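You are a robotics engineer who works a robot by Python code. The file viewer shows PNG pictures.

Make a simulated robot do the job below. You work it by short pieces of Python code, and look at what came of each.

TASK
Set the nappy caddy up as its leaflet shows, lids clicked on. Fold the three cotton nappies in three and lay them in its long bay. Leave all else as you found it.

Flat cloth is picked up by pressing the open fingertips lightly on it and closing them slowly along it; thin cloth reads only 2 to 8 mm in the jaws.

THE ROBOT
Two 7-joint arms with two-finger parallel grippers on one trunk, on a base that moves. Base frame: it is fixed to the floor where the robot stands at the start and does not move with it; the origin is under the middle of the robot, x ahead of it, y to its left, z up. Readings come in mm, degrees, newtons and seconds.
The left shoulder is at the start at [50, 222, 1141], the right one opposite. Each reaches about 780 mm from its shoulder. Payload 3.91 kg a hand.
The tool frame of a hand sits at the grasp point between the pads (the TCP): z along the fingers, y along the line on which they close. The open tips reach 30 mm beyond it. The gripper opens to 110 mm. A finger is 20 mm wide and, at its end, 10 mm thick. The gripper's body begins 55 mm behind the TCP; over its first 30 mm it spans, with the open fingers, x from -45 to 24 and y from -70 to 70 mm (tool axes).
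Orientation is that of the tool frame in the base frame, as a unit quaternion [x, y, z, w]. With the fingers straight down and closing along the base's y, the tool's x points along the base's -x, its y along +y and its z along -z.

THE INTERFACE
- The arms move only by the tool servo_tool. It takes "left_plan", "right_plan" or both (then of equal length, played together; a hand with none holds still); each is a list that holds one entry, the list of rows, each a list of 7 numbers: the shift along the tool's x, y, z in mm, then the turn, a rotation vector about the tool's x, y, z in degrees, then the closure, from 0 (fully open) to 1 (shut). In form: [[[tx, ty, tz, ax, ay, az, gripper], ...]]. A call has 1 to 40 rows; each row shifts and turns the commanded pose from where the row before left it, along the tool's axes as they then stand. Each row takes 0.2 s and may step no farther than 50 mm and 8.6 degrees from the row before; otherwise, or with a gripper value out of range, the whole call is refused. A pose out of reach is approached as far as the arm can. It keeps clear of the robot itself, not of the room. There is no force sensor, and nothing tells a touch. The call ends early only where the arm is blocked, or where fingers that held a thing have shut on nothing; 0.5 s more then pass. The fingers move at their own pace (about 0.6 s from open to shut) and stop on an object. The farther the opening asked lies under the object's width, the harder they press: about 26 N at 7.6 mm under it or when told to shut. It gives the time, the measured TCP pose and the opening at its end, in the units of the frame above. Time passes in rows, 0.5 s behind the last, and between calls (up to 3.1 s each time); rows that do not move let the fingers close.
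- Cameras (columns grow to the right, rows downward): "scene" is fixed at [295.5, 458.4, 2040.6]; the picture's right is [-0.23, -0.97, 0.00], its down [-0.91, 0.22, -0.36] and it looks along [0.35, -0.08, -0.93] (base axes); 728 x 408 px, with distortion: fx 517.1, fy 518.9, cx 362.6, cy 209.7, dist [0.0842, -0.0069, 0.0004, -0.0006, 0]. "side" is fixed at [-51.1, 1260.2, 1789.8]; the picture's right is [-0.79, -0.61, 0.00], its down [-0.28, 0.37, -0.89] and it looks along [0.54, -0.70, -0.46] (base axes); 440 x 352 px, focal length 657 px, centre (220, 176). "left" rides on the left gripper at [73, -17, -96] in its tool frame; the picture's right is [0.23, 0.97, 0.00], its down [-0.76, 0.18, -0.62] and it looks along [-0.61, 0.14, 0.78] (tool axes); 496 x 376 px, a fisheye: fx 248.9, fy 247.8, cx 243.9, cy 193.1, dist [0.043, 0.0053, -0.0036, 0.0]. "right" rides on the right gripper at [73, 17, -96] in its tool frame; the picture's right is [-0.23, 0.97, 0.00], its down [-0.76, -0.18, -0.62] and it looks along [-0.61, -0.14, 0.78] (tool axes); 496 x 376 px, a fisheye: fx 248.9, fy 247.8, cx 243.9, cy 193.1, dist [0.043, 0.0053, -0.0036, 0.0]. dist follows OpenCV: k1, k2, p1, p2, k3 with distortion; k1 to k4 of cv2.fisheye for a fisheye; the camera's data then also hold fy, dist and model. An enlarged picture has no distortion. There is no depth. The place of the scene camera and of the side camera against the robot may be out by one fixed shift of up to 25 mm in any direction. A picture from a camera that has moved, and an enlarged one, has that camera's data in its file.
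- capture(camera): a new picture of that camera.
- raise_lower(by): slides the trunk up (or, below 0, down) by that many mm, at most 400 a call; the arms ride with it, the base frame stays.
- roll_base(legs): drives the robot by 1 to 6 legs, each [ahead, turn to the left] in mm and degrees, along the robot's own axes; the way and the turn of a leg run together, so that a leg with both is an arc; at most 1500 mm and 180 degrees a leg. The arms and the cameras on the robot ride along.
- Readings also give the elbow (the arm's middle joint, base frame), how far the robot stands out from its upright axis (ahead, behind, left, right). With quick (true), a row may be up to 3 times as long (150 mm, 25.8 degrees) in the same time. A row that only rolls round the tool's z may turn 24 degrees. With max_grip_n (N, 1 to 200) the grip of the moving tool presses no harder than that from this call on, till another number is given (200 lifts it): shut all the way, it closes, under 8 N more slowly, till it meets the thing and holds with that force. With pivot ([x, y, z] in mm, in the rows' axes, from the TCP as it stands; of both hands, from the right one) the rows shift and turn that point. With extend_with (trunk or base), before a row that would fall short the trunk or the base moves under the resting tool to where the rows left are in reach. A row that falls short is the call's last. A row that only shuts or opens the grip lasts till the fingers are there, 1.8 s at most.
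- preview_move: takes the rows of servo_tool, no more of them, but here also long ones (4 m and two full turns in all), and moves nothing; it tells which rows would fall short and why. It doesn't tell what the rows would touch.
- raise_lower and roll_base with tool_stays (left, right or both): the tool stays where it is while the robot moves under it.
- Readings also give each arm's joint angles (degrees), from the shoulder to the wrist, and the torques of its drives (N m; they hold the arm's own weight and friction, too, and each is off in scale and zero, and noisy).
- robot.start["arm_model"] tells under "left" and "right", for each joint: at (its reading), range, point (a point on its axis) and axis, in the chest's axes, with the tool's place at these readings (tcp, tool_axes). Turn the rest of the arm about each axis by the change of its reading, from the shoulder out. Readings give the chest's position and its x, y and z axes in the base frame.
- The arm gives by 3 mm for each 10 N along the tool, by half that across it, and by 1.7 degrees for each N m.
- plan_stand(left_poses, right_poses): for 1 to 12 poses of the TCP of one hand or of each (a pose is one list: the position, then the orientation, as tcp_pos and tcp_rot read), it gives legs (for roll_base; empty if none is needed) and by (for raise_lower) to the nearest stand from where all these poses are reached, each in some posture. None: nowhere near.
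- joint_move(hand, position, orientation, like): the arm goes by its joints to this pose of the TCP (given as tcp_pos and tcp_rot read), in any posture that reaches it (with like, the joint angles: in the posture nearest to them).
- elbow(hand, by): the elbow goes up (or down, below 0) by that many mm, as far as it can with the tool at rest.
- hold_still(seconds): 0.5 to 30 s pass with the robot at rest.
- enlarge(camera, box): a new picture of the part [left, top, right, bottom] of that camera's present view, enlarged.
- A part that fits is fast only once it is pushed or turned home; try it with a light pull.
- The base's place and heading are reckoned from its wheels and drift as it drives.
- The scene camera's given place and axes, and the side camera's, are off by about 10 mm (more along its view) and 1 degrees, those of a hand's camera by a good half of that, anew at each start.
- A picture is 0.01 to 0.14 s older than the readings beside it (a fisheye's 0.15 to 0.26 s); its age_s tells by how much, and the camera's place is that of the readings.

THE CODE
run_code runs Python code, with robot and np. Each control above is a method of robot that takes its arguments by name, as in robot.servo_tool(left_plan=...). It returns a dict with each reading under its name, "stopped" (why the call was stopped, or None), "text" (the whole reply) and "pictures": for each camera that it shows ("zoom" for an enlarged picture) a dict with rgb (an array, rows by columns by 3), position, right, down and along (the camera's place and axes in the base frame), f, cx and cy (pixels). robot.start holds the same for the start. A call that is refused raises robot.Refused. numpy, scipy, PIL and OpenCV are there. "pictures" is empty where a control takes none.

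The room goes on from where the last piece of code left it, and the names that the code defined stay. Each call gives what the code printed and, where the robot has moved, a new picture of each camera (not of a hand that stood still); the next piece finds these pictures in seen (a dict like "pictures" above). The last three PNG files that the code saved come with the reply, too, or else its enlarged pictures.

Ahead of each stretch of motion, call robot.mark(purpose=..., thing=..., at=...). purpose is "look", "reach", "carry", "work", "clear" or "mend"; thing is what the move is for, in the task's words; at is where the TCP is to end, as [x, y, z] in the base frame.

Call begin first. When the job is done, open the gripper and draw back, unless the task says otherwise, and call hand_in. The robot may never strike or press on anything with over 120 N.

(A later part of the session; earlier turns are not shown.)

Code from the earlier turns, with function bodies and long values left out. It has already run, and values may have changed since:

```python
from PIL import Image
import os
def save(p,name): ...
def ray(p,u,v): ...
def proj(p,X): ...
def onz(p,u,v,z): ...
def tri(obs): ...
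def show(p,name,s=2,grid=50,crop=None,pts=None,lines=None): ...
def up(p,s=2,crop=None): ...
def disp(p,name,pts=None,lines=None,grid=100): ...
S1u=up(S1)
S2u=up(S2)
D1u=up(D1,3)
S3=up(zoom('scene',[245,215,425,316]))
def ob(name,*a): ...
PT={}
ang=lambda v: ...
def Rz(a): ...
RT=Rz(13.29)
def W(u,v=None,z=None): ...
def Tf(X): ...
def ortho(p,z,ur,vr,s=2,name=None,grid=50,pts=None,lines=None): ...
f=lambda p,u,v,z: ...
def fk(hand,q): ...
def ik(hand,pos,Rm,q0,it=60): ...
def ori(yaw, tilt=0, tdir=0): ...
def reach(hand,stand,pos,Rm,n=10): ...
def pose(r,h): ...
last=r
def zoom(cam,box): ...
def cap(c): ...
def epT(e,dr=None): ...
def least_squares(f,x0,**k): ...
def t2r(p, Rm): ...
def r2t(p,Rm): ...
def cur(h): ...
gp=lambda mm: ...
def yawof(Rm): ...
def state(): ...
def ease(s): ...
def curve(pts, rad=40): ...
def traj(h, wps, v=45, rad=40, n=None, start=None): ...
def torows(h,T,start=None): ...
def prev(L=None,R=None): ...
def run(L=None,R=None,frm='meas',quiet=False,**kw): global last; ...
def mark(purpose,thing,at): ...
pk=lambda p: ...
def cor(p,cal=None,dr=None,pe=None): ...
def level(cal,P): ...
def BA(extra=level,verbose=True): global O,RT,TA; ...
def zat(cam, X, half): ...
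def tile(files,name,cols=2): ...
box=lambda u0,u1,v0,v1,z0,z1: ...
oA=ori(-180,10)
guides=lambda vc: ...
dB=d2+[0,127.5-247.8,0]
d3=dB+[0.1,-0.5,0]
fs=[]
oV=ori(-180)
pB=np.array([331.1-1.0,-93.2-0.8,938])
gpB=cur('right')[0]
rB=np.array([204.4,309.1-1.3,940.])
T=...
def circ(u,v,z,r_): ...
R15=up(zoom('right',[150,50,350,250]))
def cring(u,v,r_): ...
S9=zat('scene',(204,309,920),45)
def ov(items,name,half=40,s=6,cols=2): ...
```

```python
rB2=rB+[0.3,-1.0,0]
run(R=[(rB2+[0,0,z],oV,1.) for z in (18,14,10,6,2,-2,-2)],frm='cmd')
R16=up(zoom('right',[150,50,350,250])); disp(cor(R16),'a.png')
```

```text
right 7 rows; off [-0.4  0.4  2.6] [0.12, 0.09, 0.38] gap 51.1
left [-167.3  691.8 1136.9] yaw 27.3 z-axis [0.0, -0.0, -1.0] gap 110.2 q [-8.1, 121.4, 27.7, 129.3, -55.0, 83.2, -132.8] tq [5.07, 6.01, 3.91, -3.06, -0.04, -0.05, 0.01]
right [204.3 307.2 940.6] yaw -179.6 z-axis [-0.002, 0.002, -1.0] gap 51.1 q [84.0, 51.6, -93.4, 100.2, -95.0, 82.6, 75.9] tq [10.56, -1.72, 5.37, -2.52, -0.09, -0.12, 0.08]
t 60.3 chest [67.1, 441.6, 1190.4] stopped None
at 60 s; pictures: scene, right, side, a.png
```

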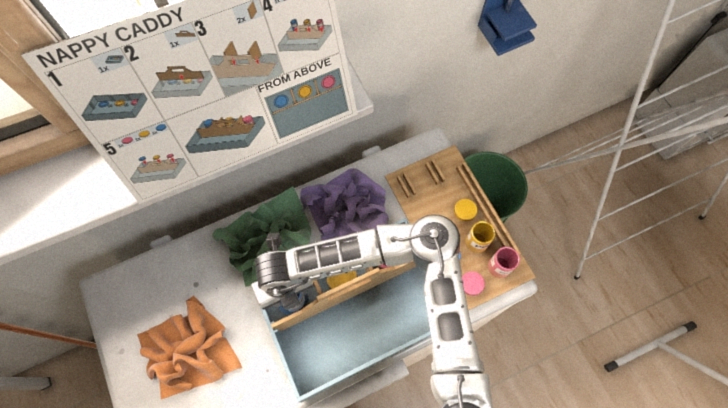

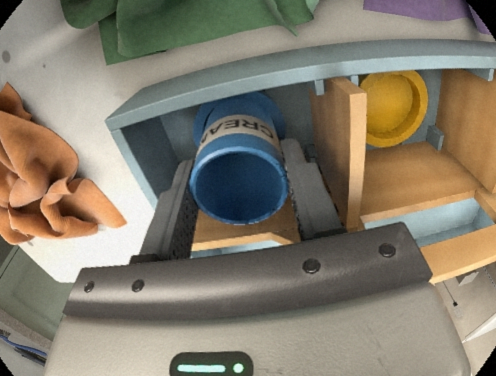

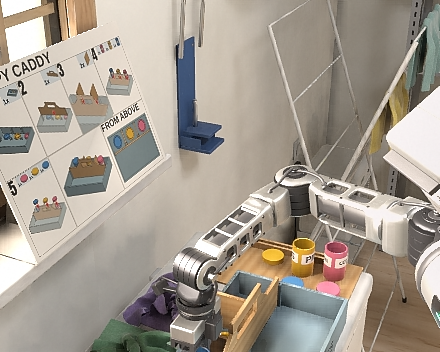

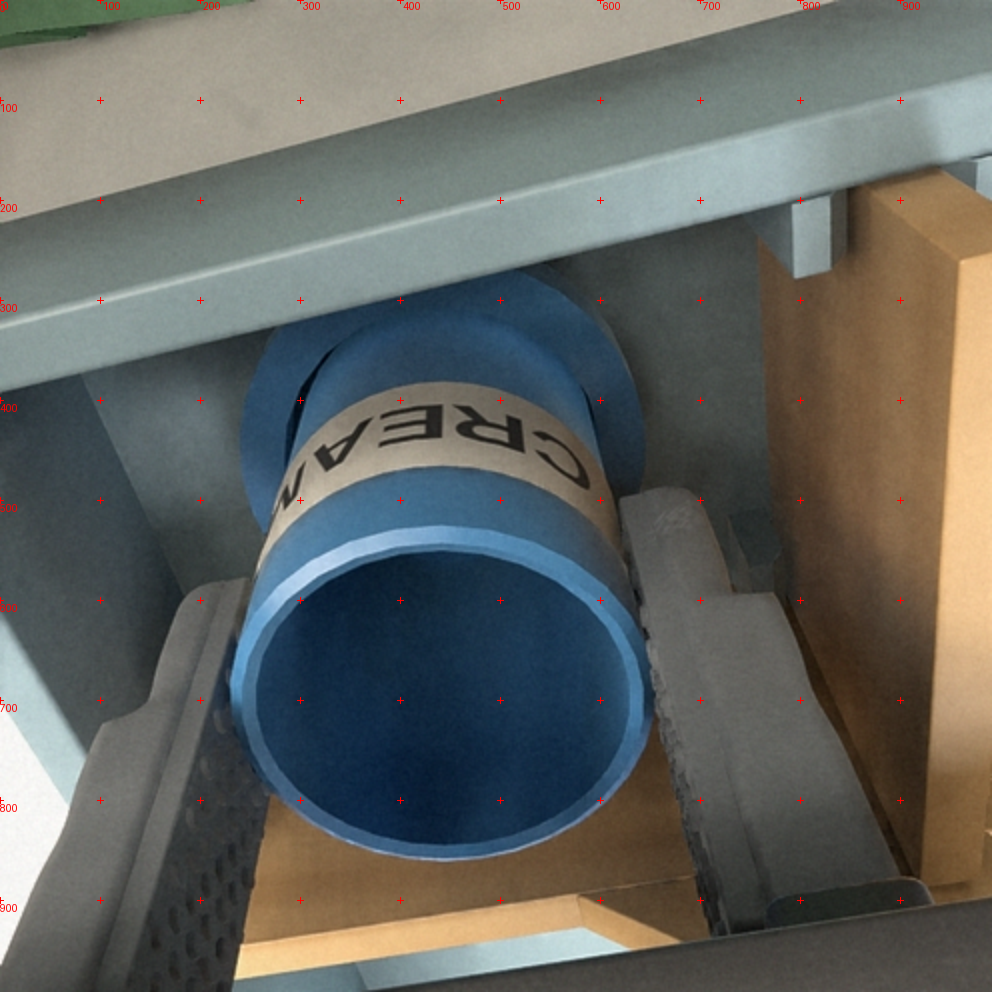

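```python
def fetch_pot(name,frm,pick,ring):
    mark('reach',name,pick)
    T=traj('right',[(frm+[0,0,50],oV,64),((204,30,992),oV,70),(pick+[0,0,55],oV,72),(pick+[0,0,22],oV),(pick,oV)],v=[35,47,42,25,18],rad=[22,40,25,5])
    T+=[(pick,oV,1.)]
    run(R=T,frm='cmd',quiet=True); print(cur('right')[0])
    assert 46<last['right_finger_gap']<56
    mark('carry',name,ring)
    T=traj('right',[(pick+[0,0,102],oV),((204,min(20,ring[1]-60),1044),oV),(ring+[0,0,102],oV),(ring+[0,0,50],oV),(ring+[0,0,20],oV)],v=[34,44,42,32,20],rad=[18,40,18,5])
    run(R=T,frm='cmd')
    p=up(zoom('right',[150,50,350,250])); return p
mark('clear','blue pot',rB2+[0,0,50])
run(R=[(rB2+[0,0,0],oV,gp(62))]*2,frm='cmd',quiet=True)
pY=np.array([144.4-0.6,-135.9-0.8,938]); rY=np.array([204.7,187.8-2.0,940])
R17=fetch_pot('yellow pot',rB2,pY,rY)
disp(cor(R17),'a.png',lines=[circ(204.4,187.8,865,27.1),circ(204.4,187.8,865,35.2)])
S9=zat('scene',(204,188,920),45)
ov([(R17,204.4,187.8,953,[26.2,23.2]),(R17,204.4,187.8,865,[27.1,35.2]),(R17,204.4,187.8,874,[26.2]),(S9,204.4,187.8,874,[26.2])],'b.png',cols=2)
```

```text
right 2 rows; off [-0.3  0.6  0.1] [0.01, 0.1, 0.38] gap 62.3
right 17 rows; off [1.2 0.2 0.2] [-0.09, 0.23, 0.38] gap 51.1
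[ 145.  -136.5  938.2]
right 16 rows; off [0.3 0.9 0.6] [0.02, 0.22, 0.38] gap 51.1
left [-166.9  691.9 1136.8] yaw 27.3 z-axis [0.0, -0.0, -1.0] gap 110.2 q [-8.3, 121.2, 27.9, 129.4, -55.2, 83.3, -132.7] tq [5.05, 6.18, 4.24, -2.83, 0.02, 0.02, -0.03]
right [205.  186.7 960.6] yaw -179.6 z-axis [-0.004, 0.0, -1.0] gap 51.1 q [79.7, 73.2, -85.8, 109.4, -94.5, 85.8, 63.1] tq [8.78, -0.35, 6.31, -2.43, -0.16, 0.01, 0.1]
t 68.8 chest [67.5, 441.8, 1191.0] stopped None
at 69 s; pictures: scene, right, side, a.png, b.png
```

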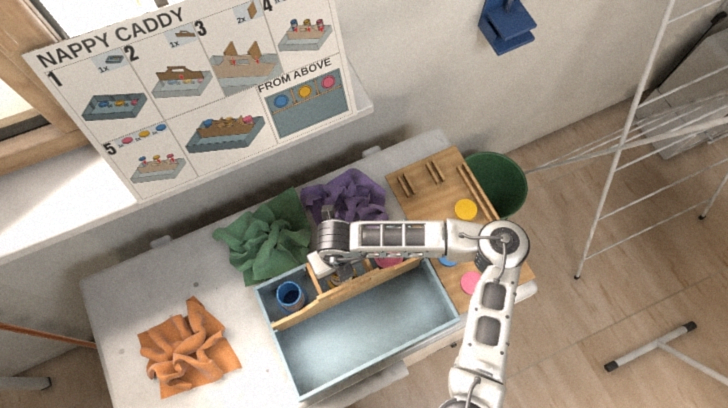

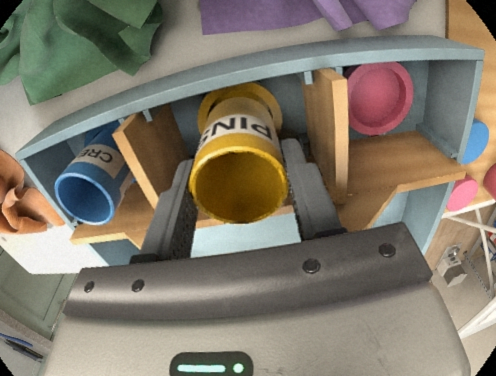

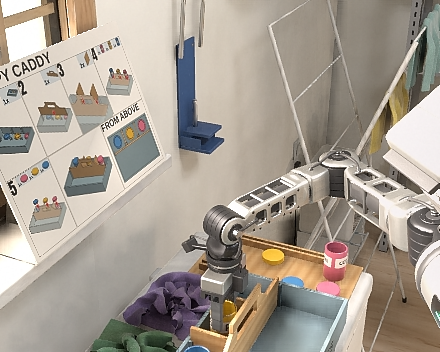

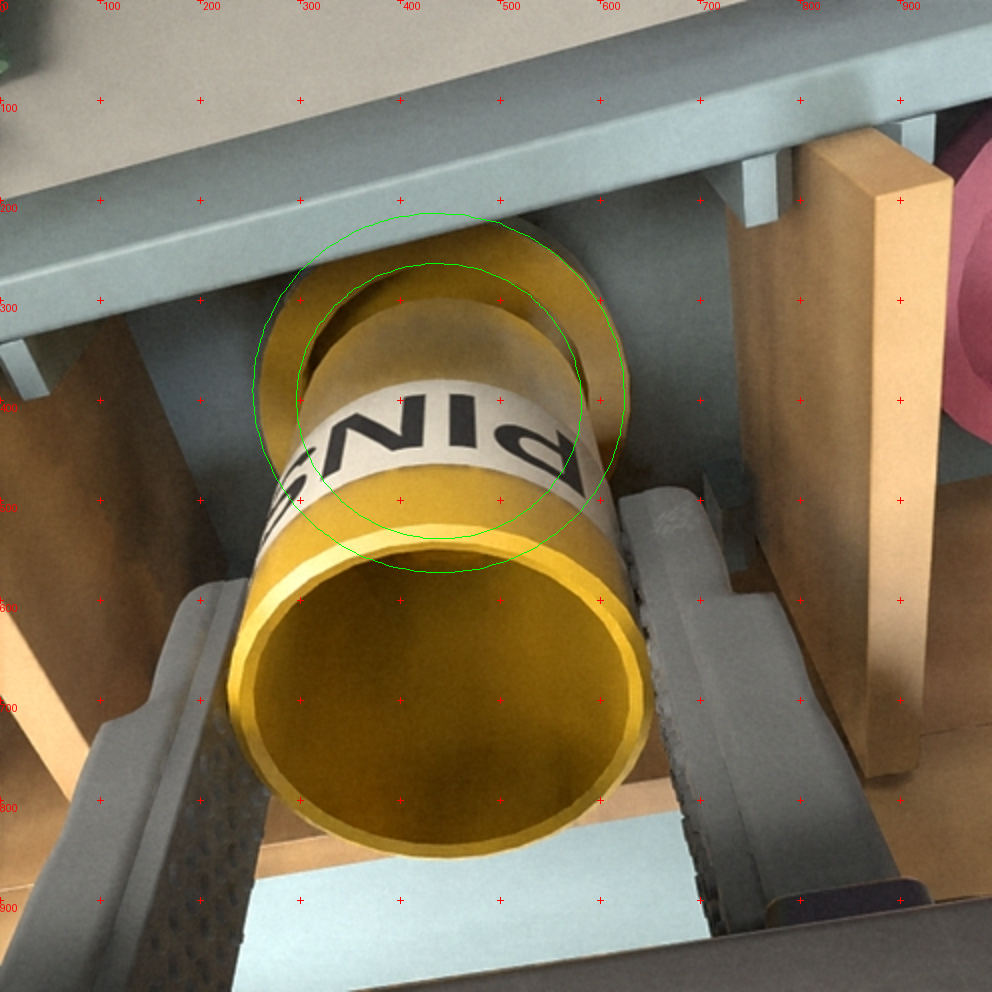

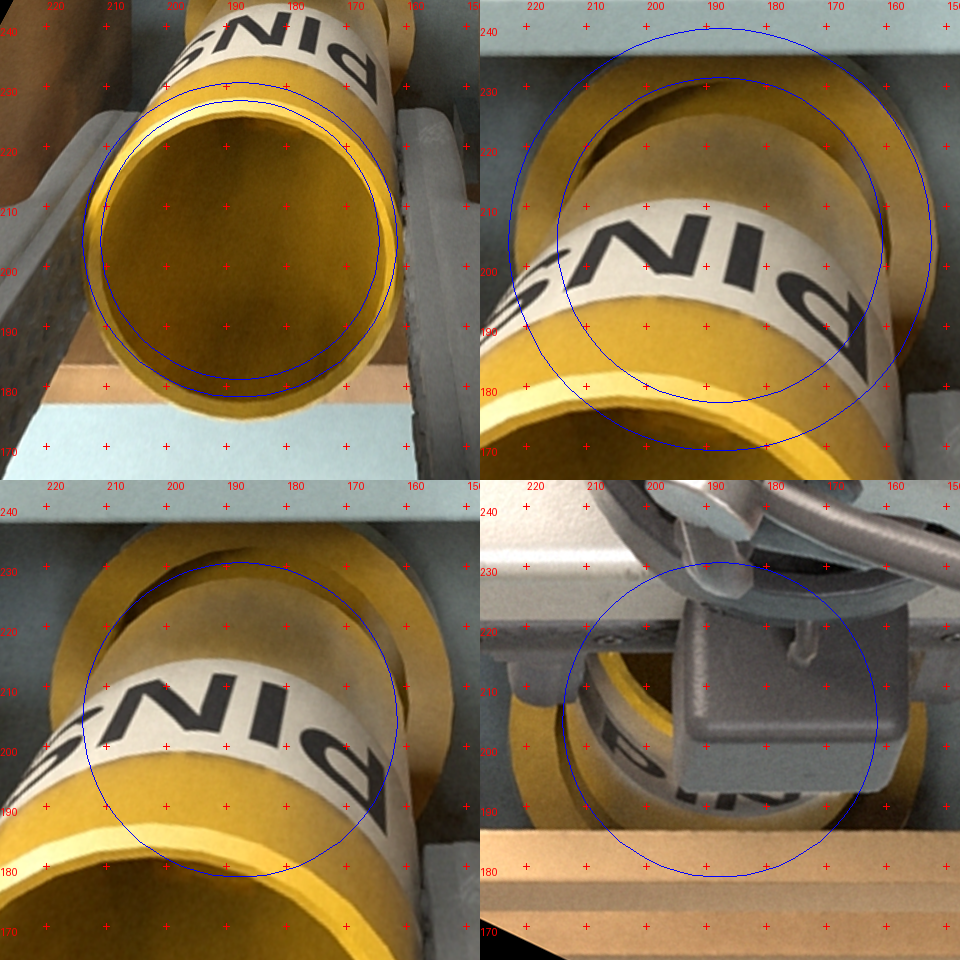

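```python
rY2=rY+[-0.5,-0.2,0]
run(R=[(rY2+[0,0,z],oV,1.) for z in (18,14,10,6,2,-2.5,-2.5)],frm='cmd',quiet=True); z=cur('right')[0][2]; print(cur('right')[0])
assert z<942
mark('clear','yellow pot',rY2+[0,0,50])
run(R=[(rY2+[0,0,0],oV,gp(62))]*2,frm='cmd',quiet=True)
pP=np.array([70.6-0.6,-152.8-0.6,938]); rP=np.array([204.4,66.2-2.0,940])
R18=fetch_pot('pink pot',rY2,pP,rP)
disp(cor(R18),'a.png',lines=[circ(204.6,66.2,865,27.1),circ(204.6,66.2,865,35.2)])
S9=zat('scene',(204,66,920),45)
ov([(R18,204.6,66.2,953,[26.2,23.2]),(R18,204.6,66.2,865,[27.1,35.2]),(R18,204.6,66.2,874,[26.2]),(S9,204.6,66.2,874,[26.2])],'b.png',cols=2)
```

```text
right 7 rows; off [0.5 0.1 2.7] [-0.09, 0.23, 0.38] gap 51.1
[204.7 185.7 940.2]
right 2 rows; off [ 0.7  0.3 -0.2] [-0.08, 0.34, 0.38] gap 62.3
right 15 rows; off [ 1.7 -0.7  0.3] [0.25, 0.19, 0.38] gap 51.1
[  71.7 -154.1  938.3]
right 14 rows; off [ 0.9 -0.1 -0.3] [0.15, 0.32, 0.38] gap 51.1
left [-166.9  691.9 1136.8] yaw 27.3 z-axis [0.0, -0.0, -1.0] gap 110.2 q [-8.3, 121.2, 27.8, 129.4, -55.3, 83.2, -132.7] tq [5.23, 6.21, 4.14, -3.04, 0.01, 0.04, -0.04]
right [205.3  64.1 959.7] yaw -179.6 z-axis [-0.006, 0.003, -1.0] gap 51.1 q [70.1, 91.5, -78.6, 108.0, -91.8, 81.8, 43.5] tq [5.98, 2.16, 6.07, -2.93, -0.1, 0.04, 0.09]
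t 78.2 chest [67.5, 441.7, 1191.6] stopped None
at 78 s; pictures: scene, right, side, a.png, b.png
```

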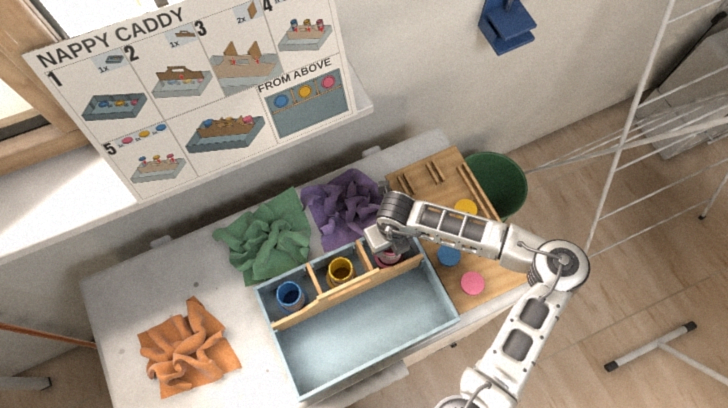

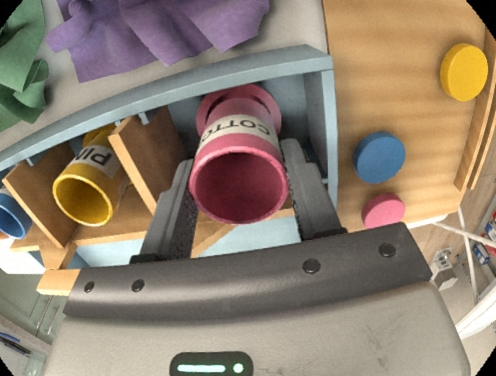

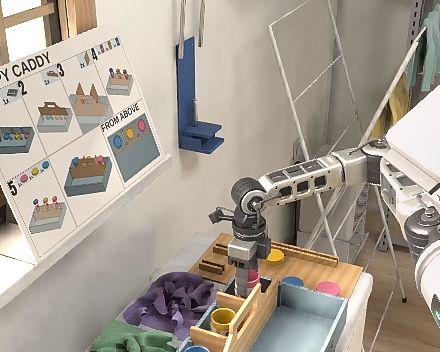

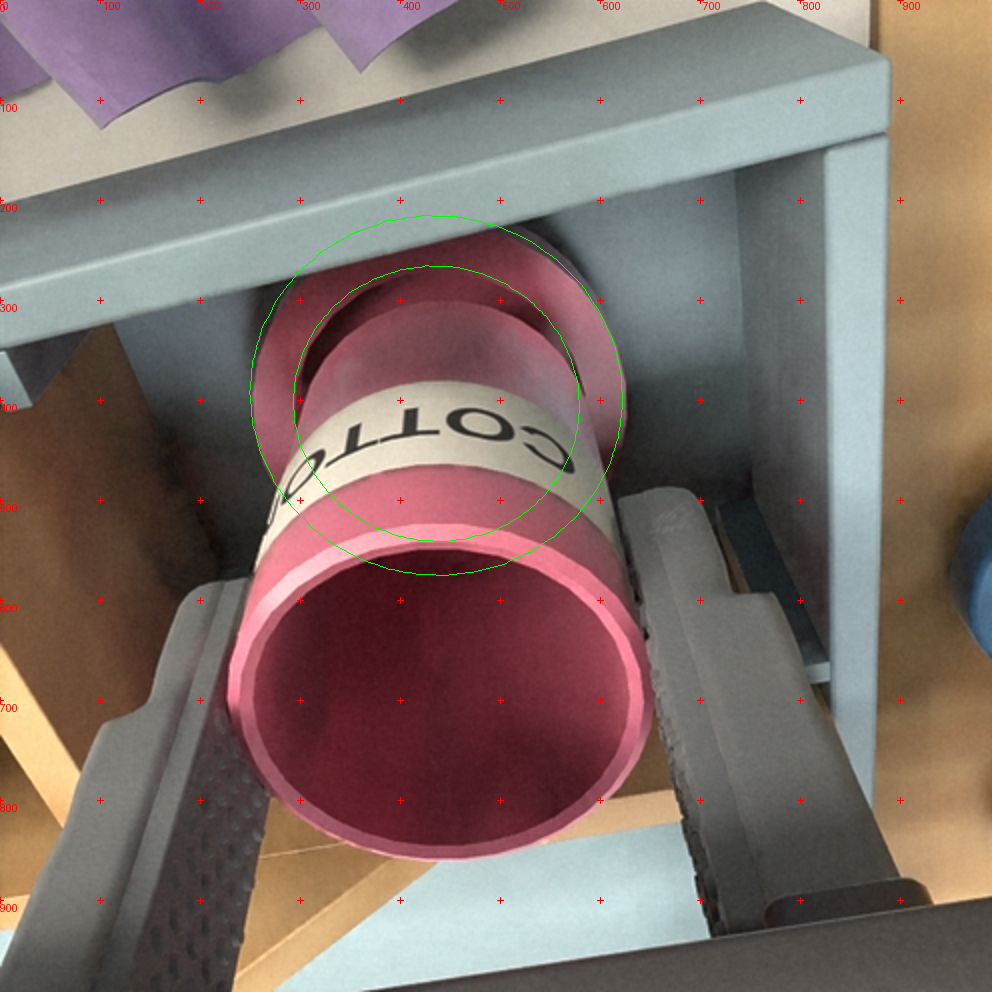

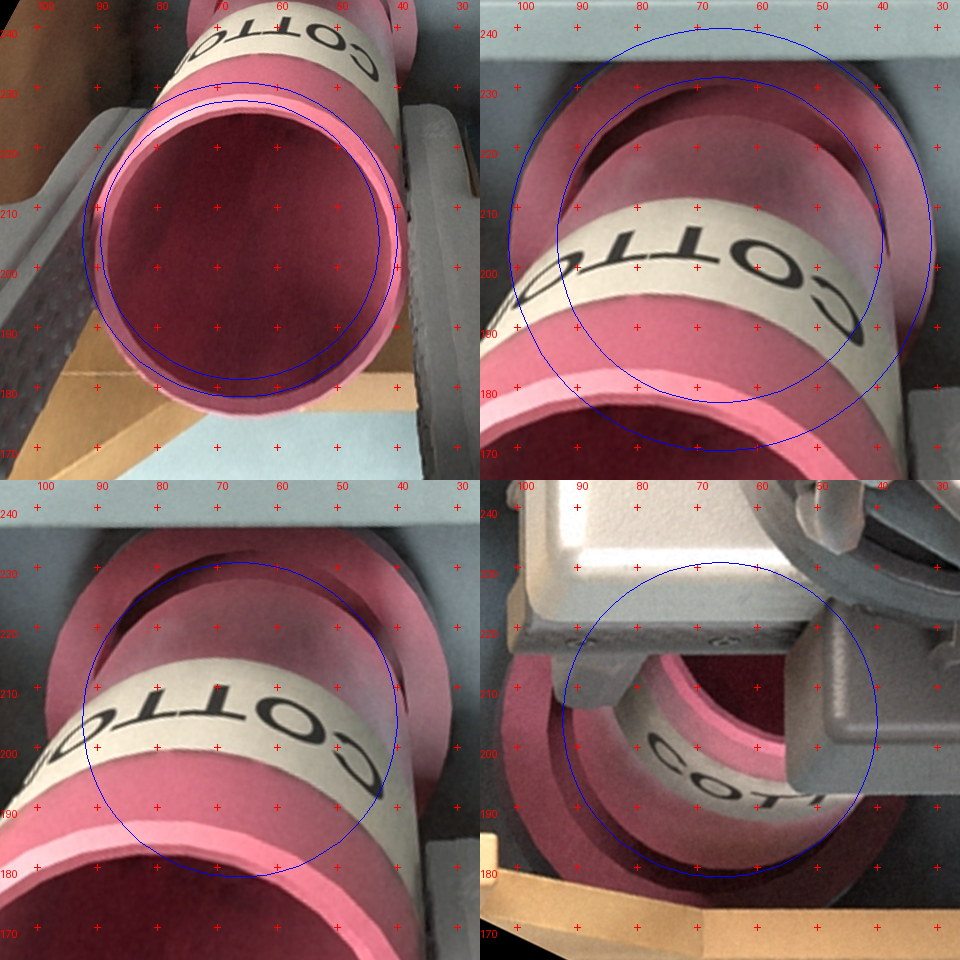

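```python
rP2=rP+[-0.8,0.7,0]
run(R=[(rP2+[0,0,z],oV,1.) for z in (18,14,10,6,2,-2.5,-2.5)],frm='cmd',quiet=True); z=cur('right')[0][2]; print(cur('right')[0])
assert z<942
D5=up(zat('side',(100,-70,870),32),2.5); disp(D5,'a.png')
R19=up(zat('right',(144,-59,862),40)); disp(R19,'b.png')
S9=zat('scene',(204,250,920),60)
ov([(S9,204.4,309.1,933,[26.2,23.2]),(S9,204.4,187.8,933,[26.2,23.2])],'c.png',s=8)
```

```text
right 7 rows; off [0.5 0.5 2.8] [0.12, 0.09, 0.38] gap 51.1
[204.1  65.4 940.3]
at 80 s; pictures: scene, right, side, a.png, b.png, c.png
```

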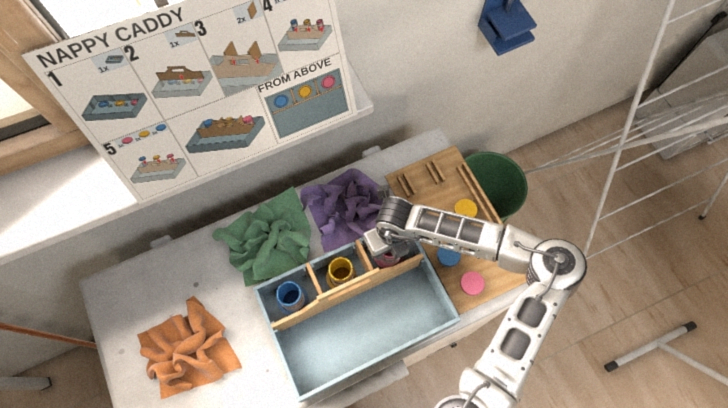

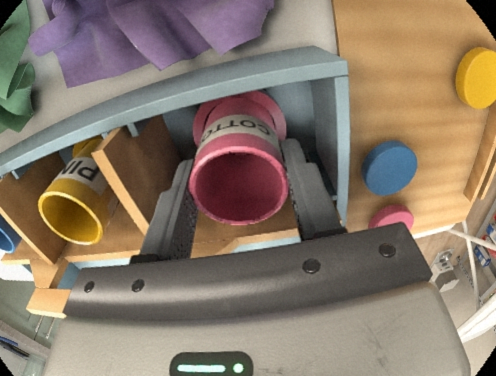

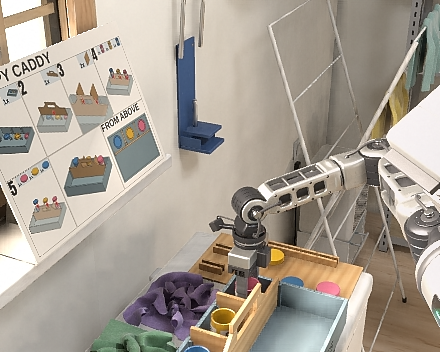

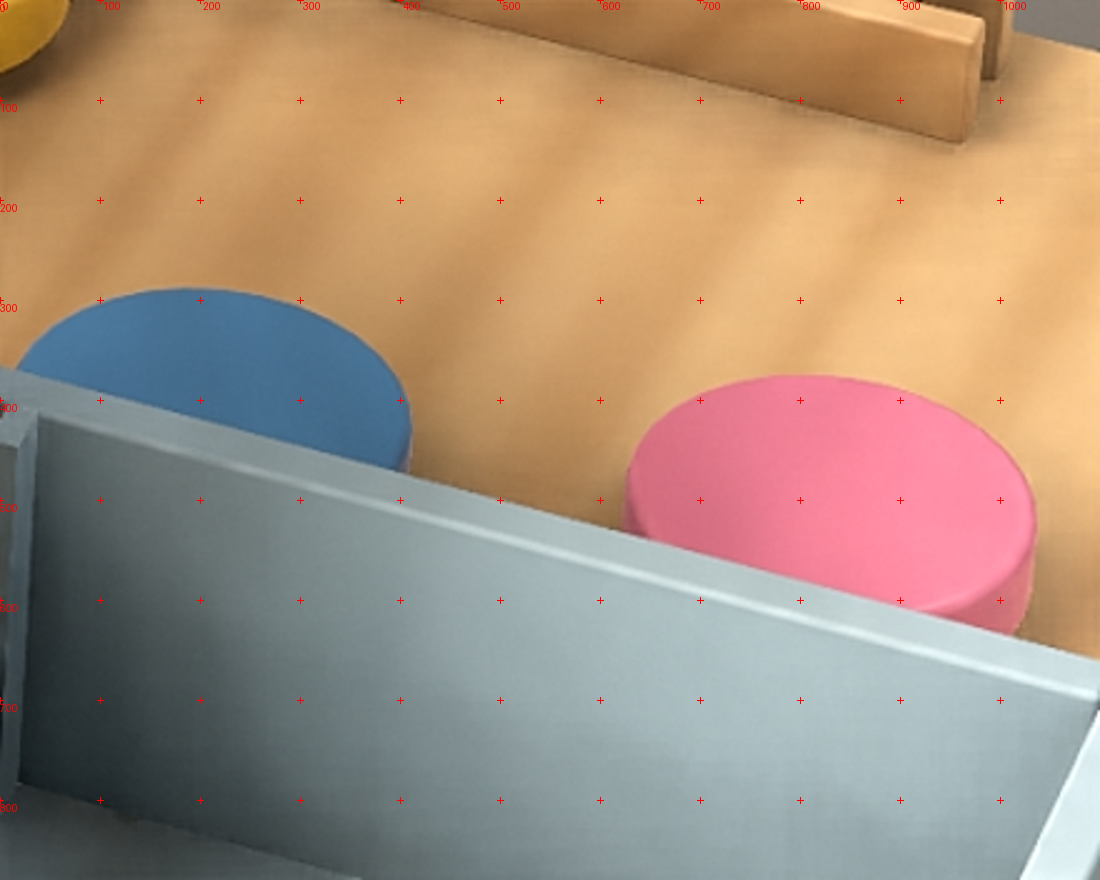

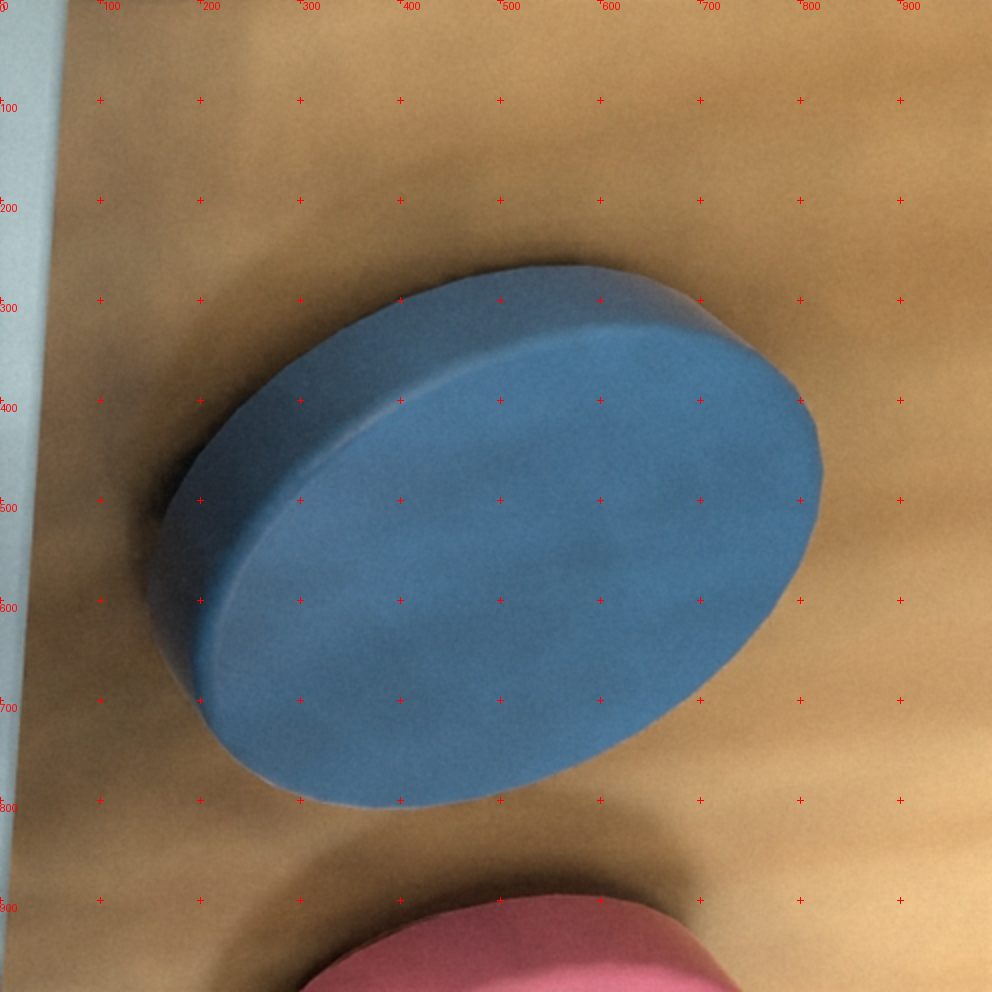

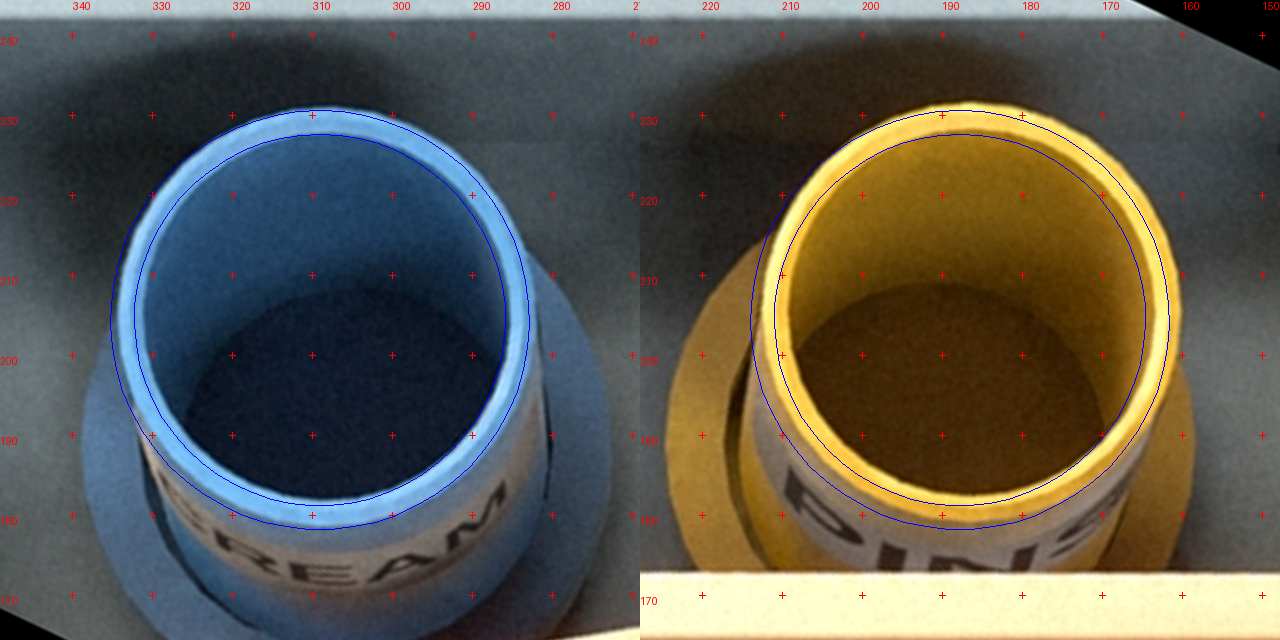

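```python
u,v,_=Tf(PT['lidY'])
disp(cor(D1u),'t.png',lines=[circ(u,v,869.3,27.3),circ(u,v,857.3,27.3)],grid=0); Image.open('t.png').crop((520,350,740,530)).resize((880,720),Image.BICUBIC).save('a.png'); os.remove('t.png')
u,v,_=Tf(PT['lidB'])
disp(cor(R19),'b.png',lines=[circ(u,v,869.3,27.3),circ(u,v,857.3,27.3)])
```

```text
at 80 s; pictures: a.png, b.png
```

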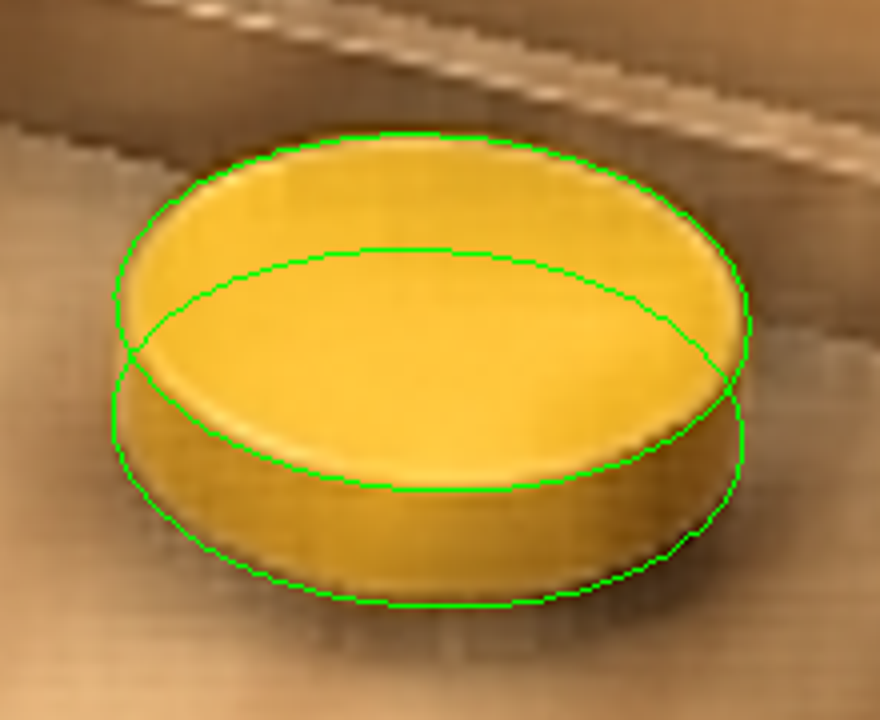

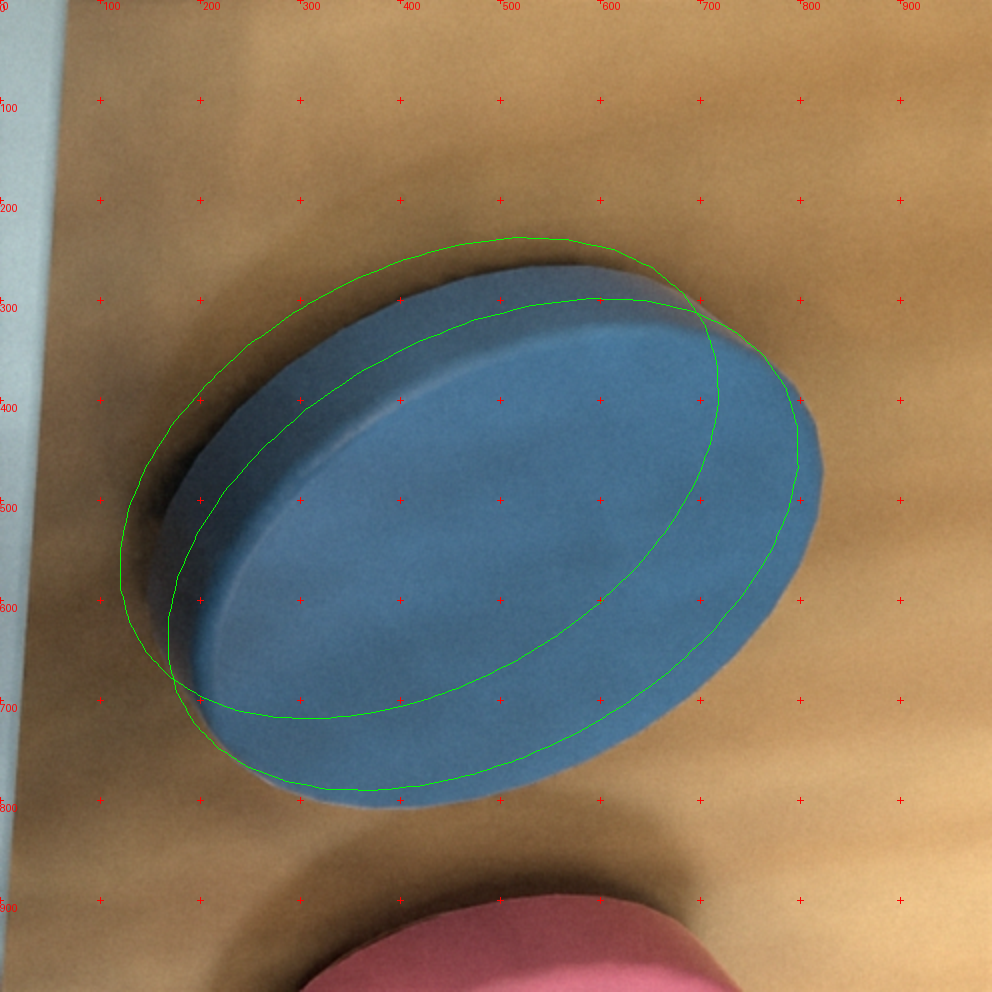

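```python
mark('clear','pink pot',rP2+[0,0,50])
run(R=[(rP2+[0,0,0],oV,gp(62))]*2,frm='cmd',quiet=True)
lP=np.array([62.0-0.8,-75.0-0.3,885.5])
mark('reach','pink lid',lP)
T=traj('right',[(rP2+[0,0,50],oV,64),(lP+[0,-3,100],oV,68),(lP+[0,0,30],oV),(lP,oV)],v=[35,45,35,18],rad=[22,35,5])
T+=[(lP,oV,1.)]
run(R=T,frm='cmd',quiet=True); print(cur('right')[0])
assert 50<last['right_finger_gap']<58
qP=np.array([203.8,64.9,885.5+75.3])
mark('carry','pink lid',qP)
T=traj('right',[(lP+[0,0,105],oV),(qP+[0,0,36],oV),(qP+[0,0,14],oV)],v=[36,42,16],rad=[35,14])
run(R=T,frm='cmd')
R20=up(zoom('right',[160,70,330,240])); disp(cor(R20),'a.png')
D6=up(zat('side',(204,66,940),25),2.5); disp(cor(D6),'b.png',lines=[circ(204.6,66,933,26.2),circ(204.6,66,947,27.3)])
S9=zat('scene',(204,66,930),45)
ov([(R20,204.6,66,958.6,[27.3]),(R20,204.6,66,933,[26.2,23.2]),(S9,204.6,66,958.6,[27.3]),(S9,204.6,66,933,[26.2,23.2])],'c.png',cols=2)
```

```text
right 2 rows; off [0.4 0.6 0. ] [0.13, 0.21, 0.38] gap 61.9
right 12 rows; off [0.9 0.1 1.7] [-0.22, 0.13, 0.27] gap 51.8
[ 62.1 -75.2 887.2]
right 10 rows; off [0.4 0.7 0.1] [0.01, 0.1, 0.27] gap 51.8
left [-167.   692.  1136.8] yaw 27.3 z-axis [0.0, -0.0, -1.0] gap 110.2 q [-8.3, 121.2, 27.8, 129.4, -55.3, 83.2, -132.7] tq [5.25, 6.28, 4.19, -3.14, 0.02, 0.05, -0.08]
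right [204.2  65.6 974.9] yaw -179.7 z-axis [-0.002, 0.0, -1.0] gap 51.8 q [69.5, 91.9, -75.2, 108.9, -91.2, 84.5, 44.1] tq [5.2, 1.91, 6.08, -3.1, -0.13, -0.07, 0.05]
t 86.2 chest [67.4, 441.7, 1191.7] stopped None
at 86 s; pictures: scene, right, side, a.png, b.png, c.png
```

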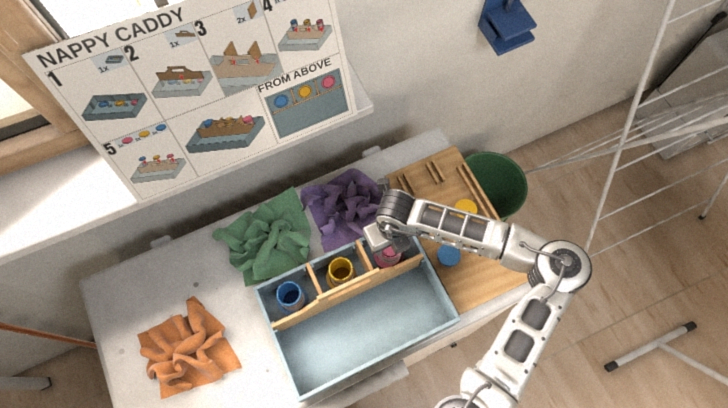

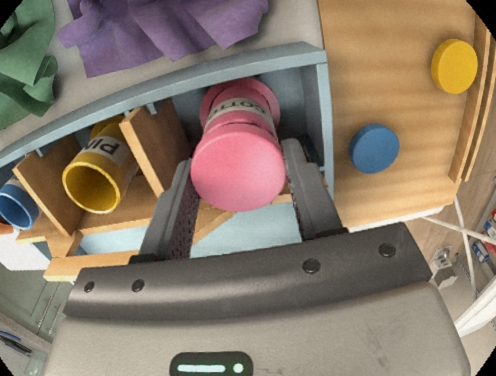

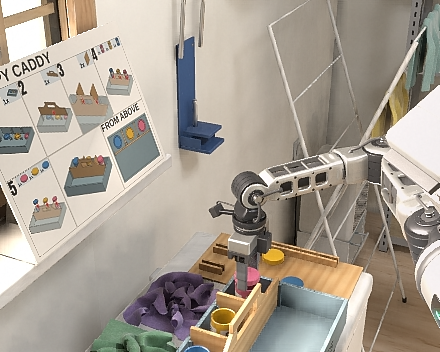

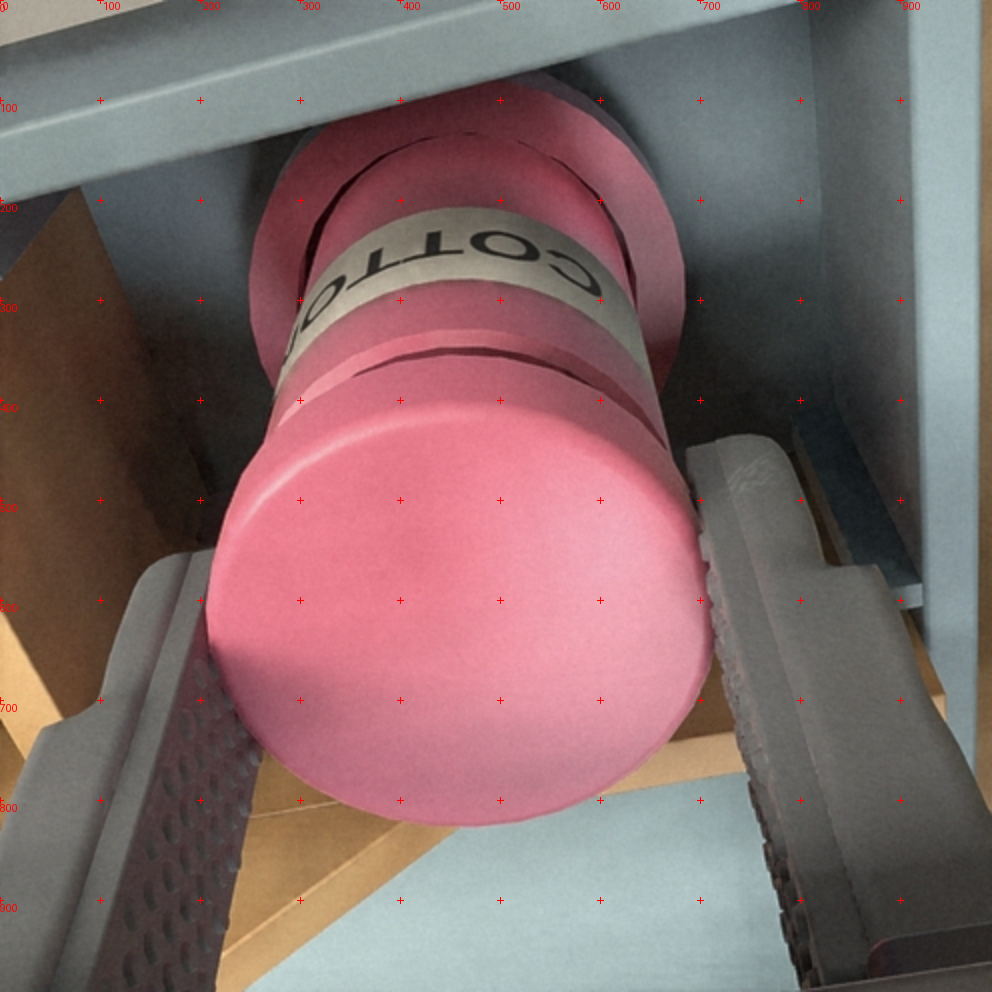

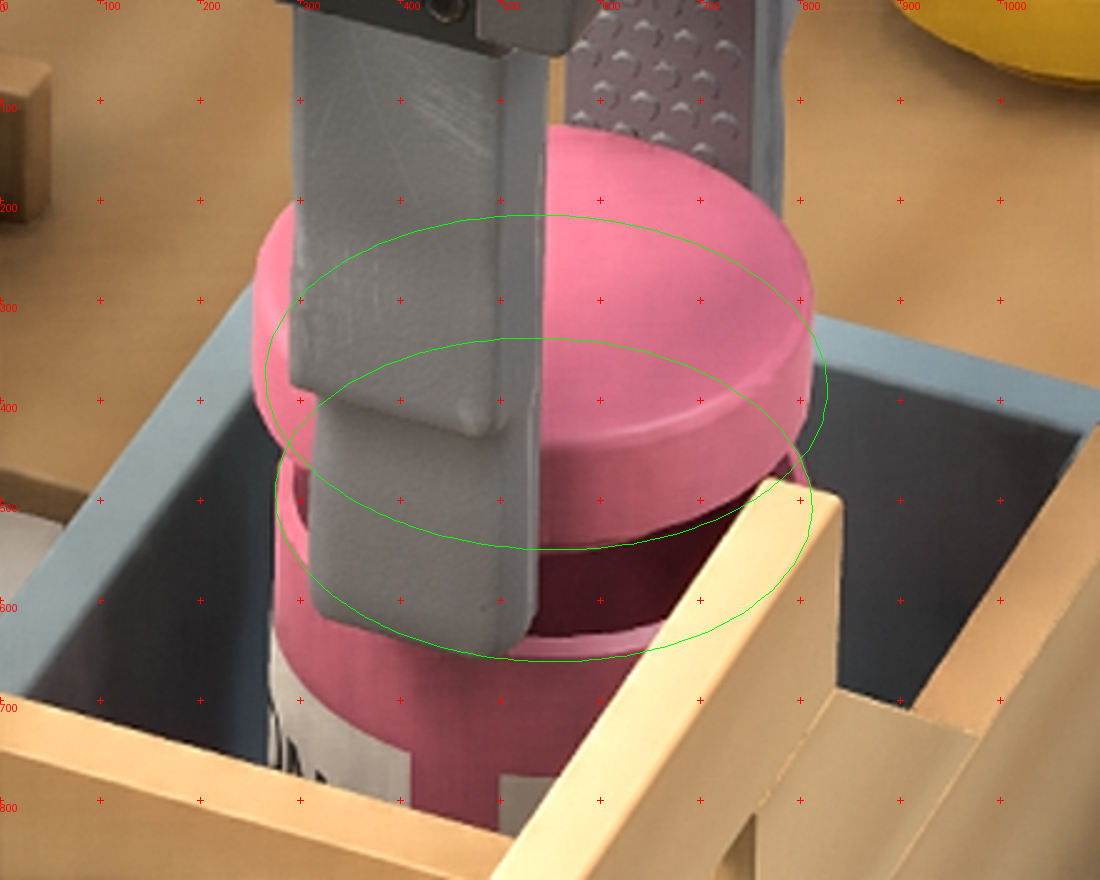

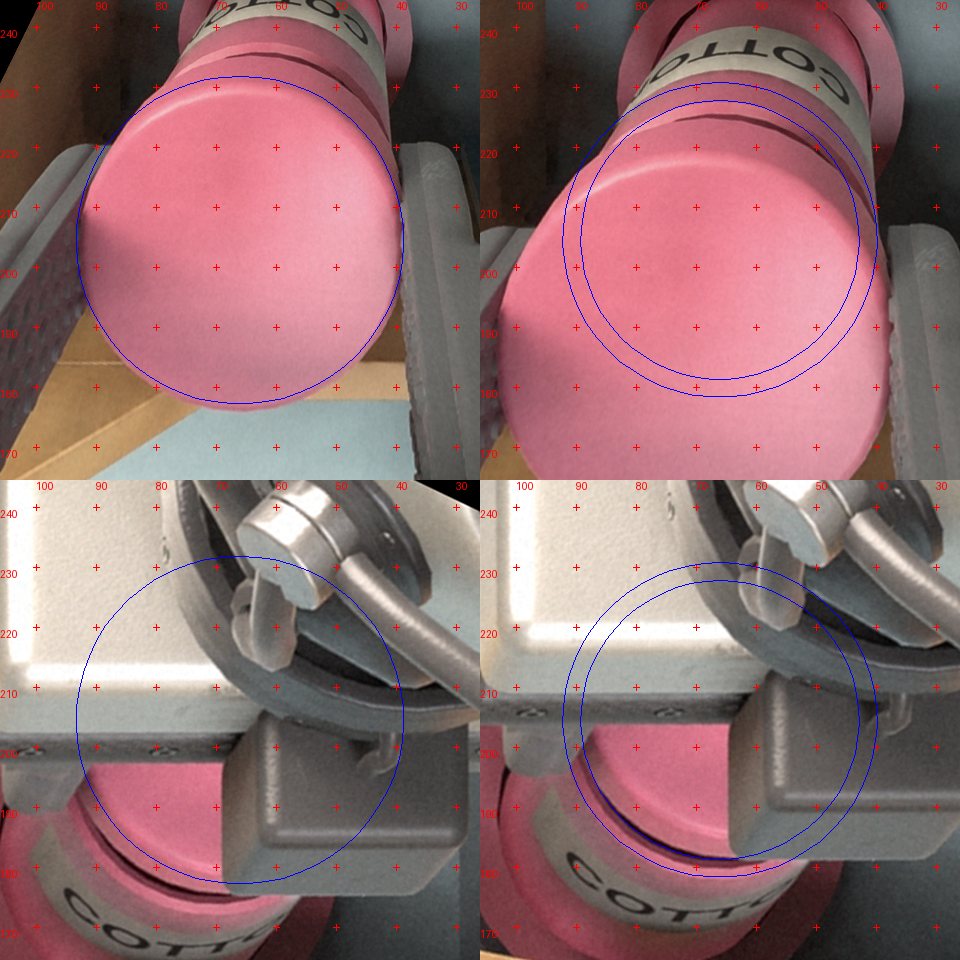

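```python
def onv(p,a,b,v):
    o,d=ray(cor(p),a,b); o=Tf(o); d=d@RT; return o+d*(v-o[1])/d[1]
print('tip',onv(D6,405,636,65.6+26+10),'told tip z',cur('right')[0][2]-30,'step',onv(D6,400,415,65.6+26+16))
mark('work','pink lid',qP)
qP2=qP+[-1.2,-0.6,1.7]
run(R=[(qP2+[0,0,z],oV,1.) for z in (11,8,5,2,-1,-4,-4)],frm='cmd',quiet=True); print(cur('right')[0],last['right_joint torques'])
D7=up(zat('side',(204,66,940),25),2.5); disp(cor(D7),'a.png')
R21=up(zoom('right',[160,70,330,240])); disp(cor(R21),'b.png')
```

```text
tip [204.2 101.6 940.7] told tip z 944.9155587796208 step [202.6 107.6 971. ]
right 7 rows; off [0.7 1.7 9.2] [0.87, -0.45, 0.27] gap 51.8
[203.3  66.  967.7] [0.34, 0.96, 0.45, -2.67, -0.35, 0.24, 0.04]
at 88 s; pictures: scene, right, side, a.png, b.png
```

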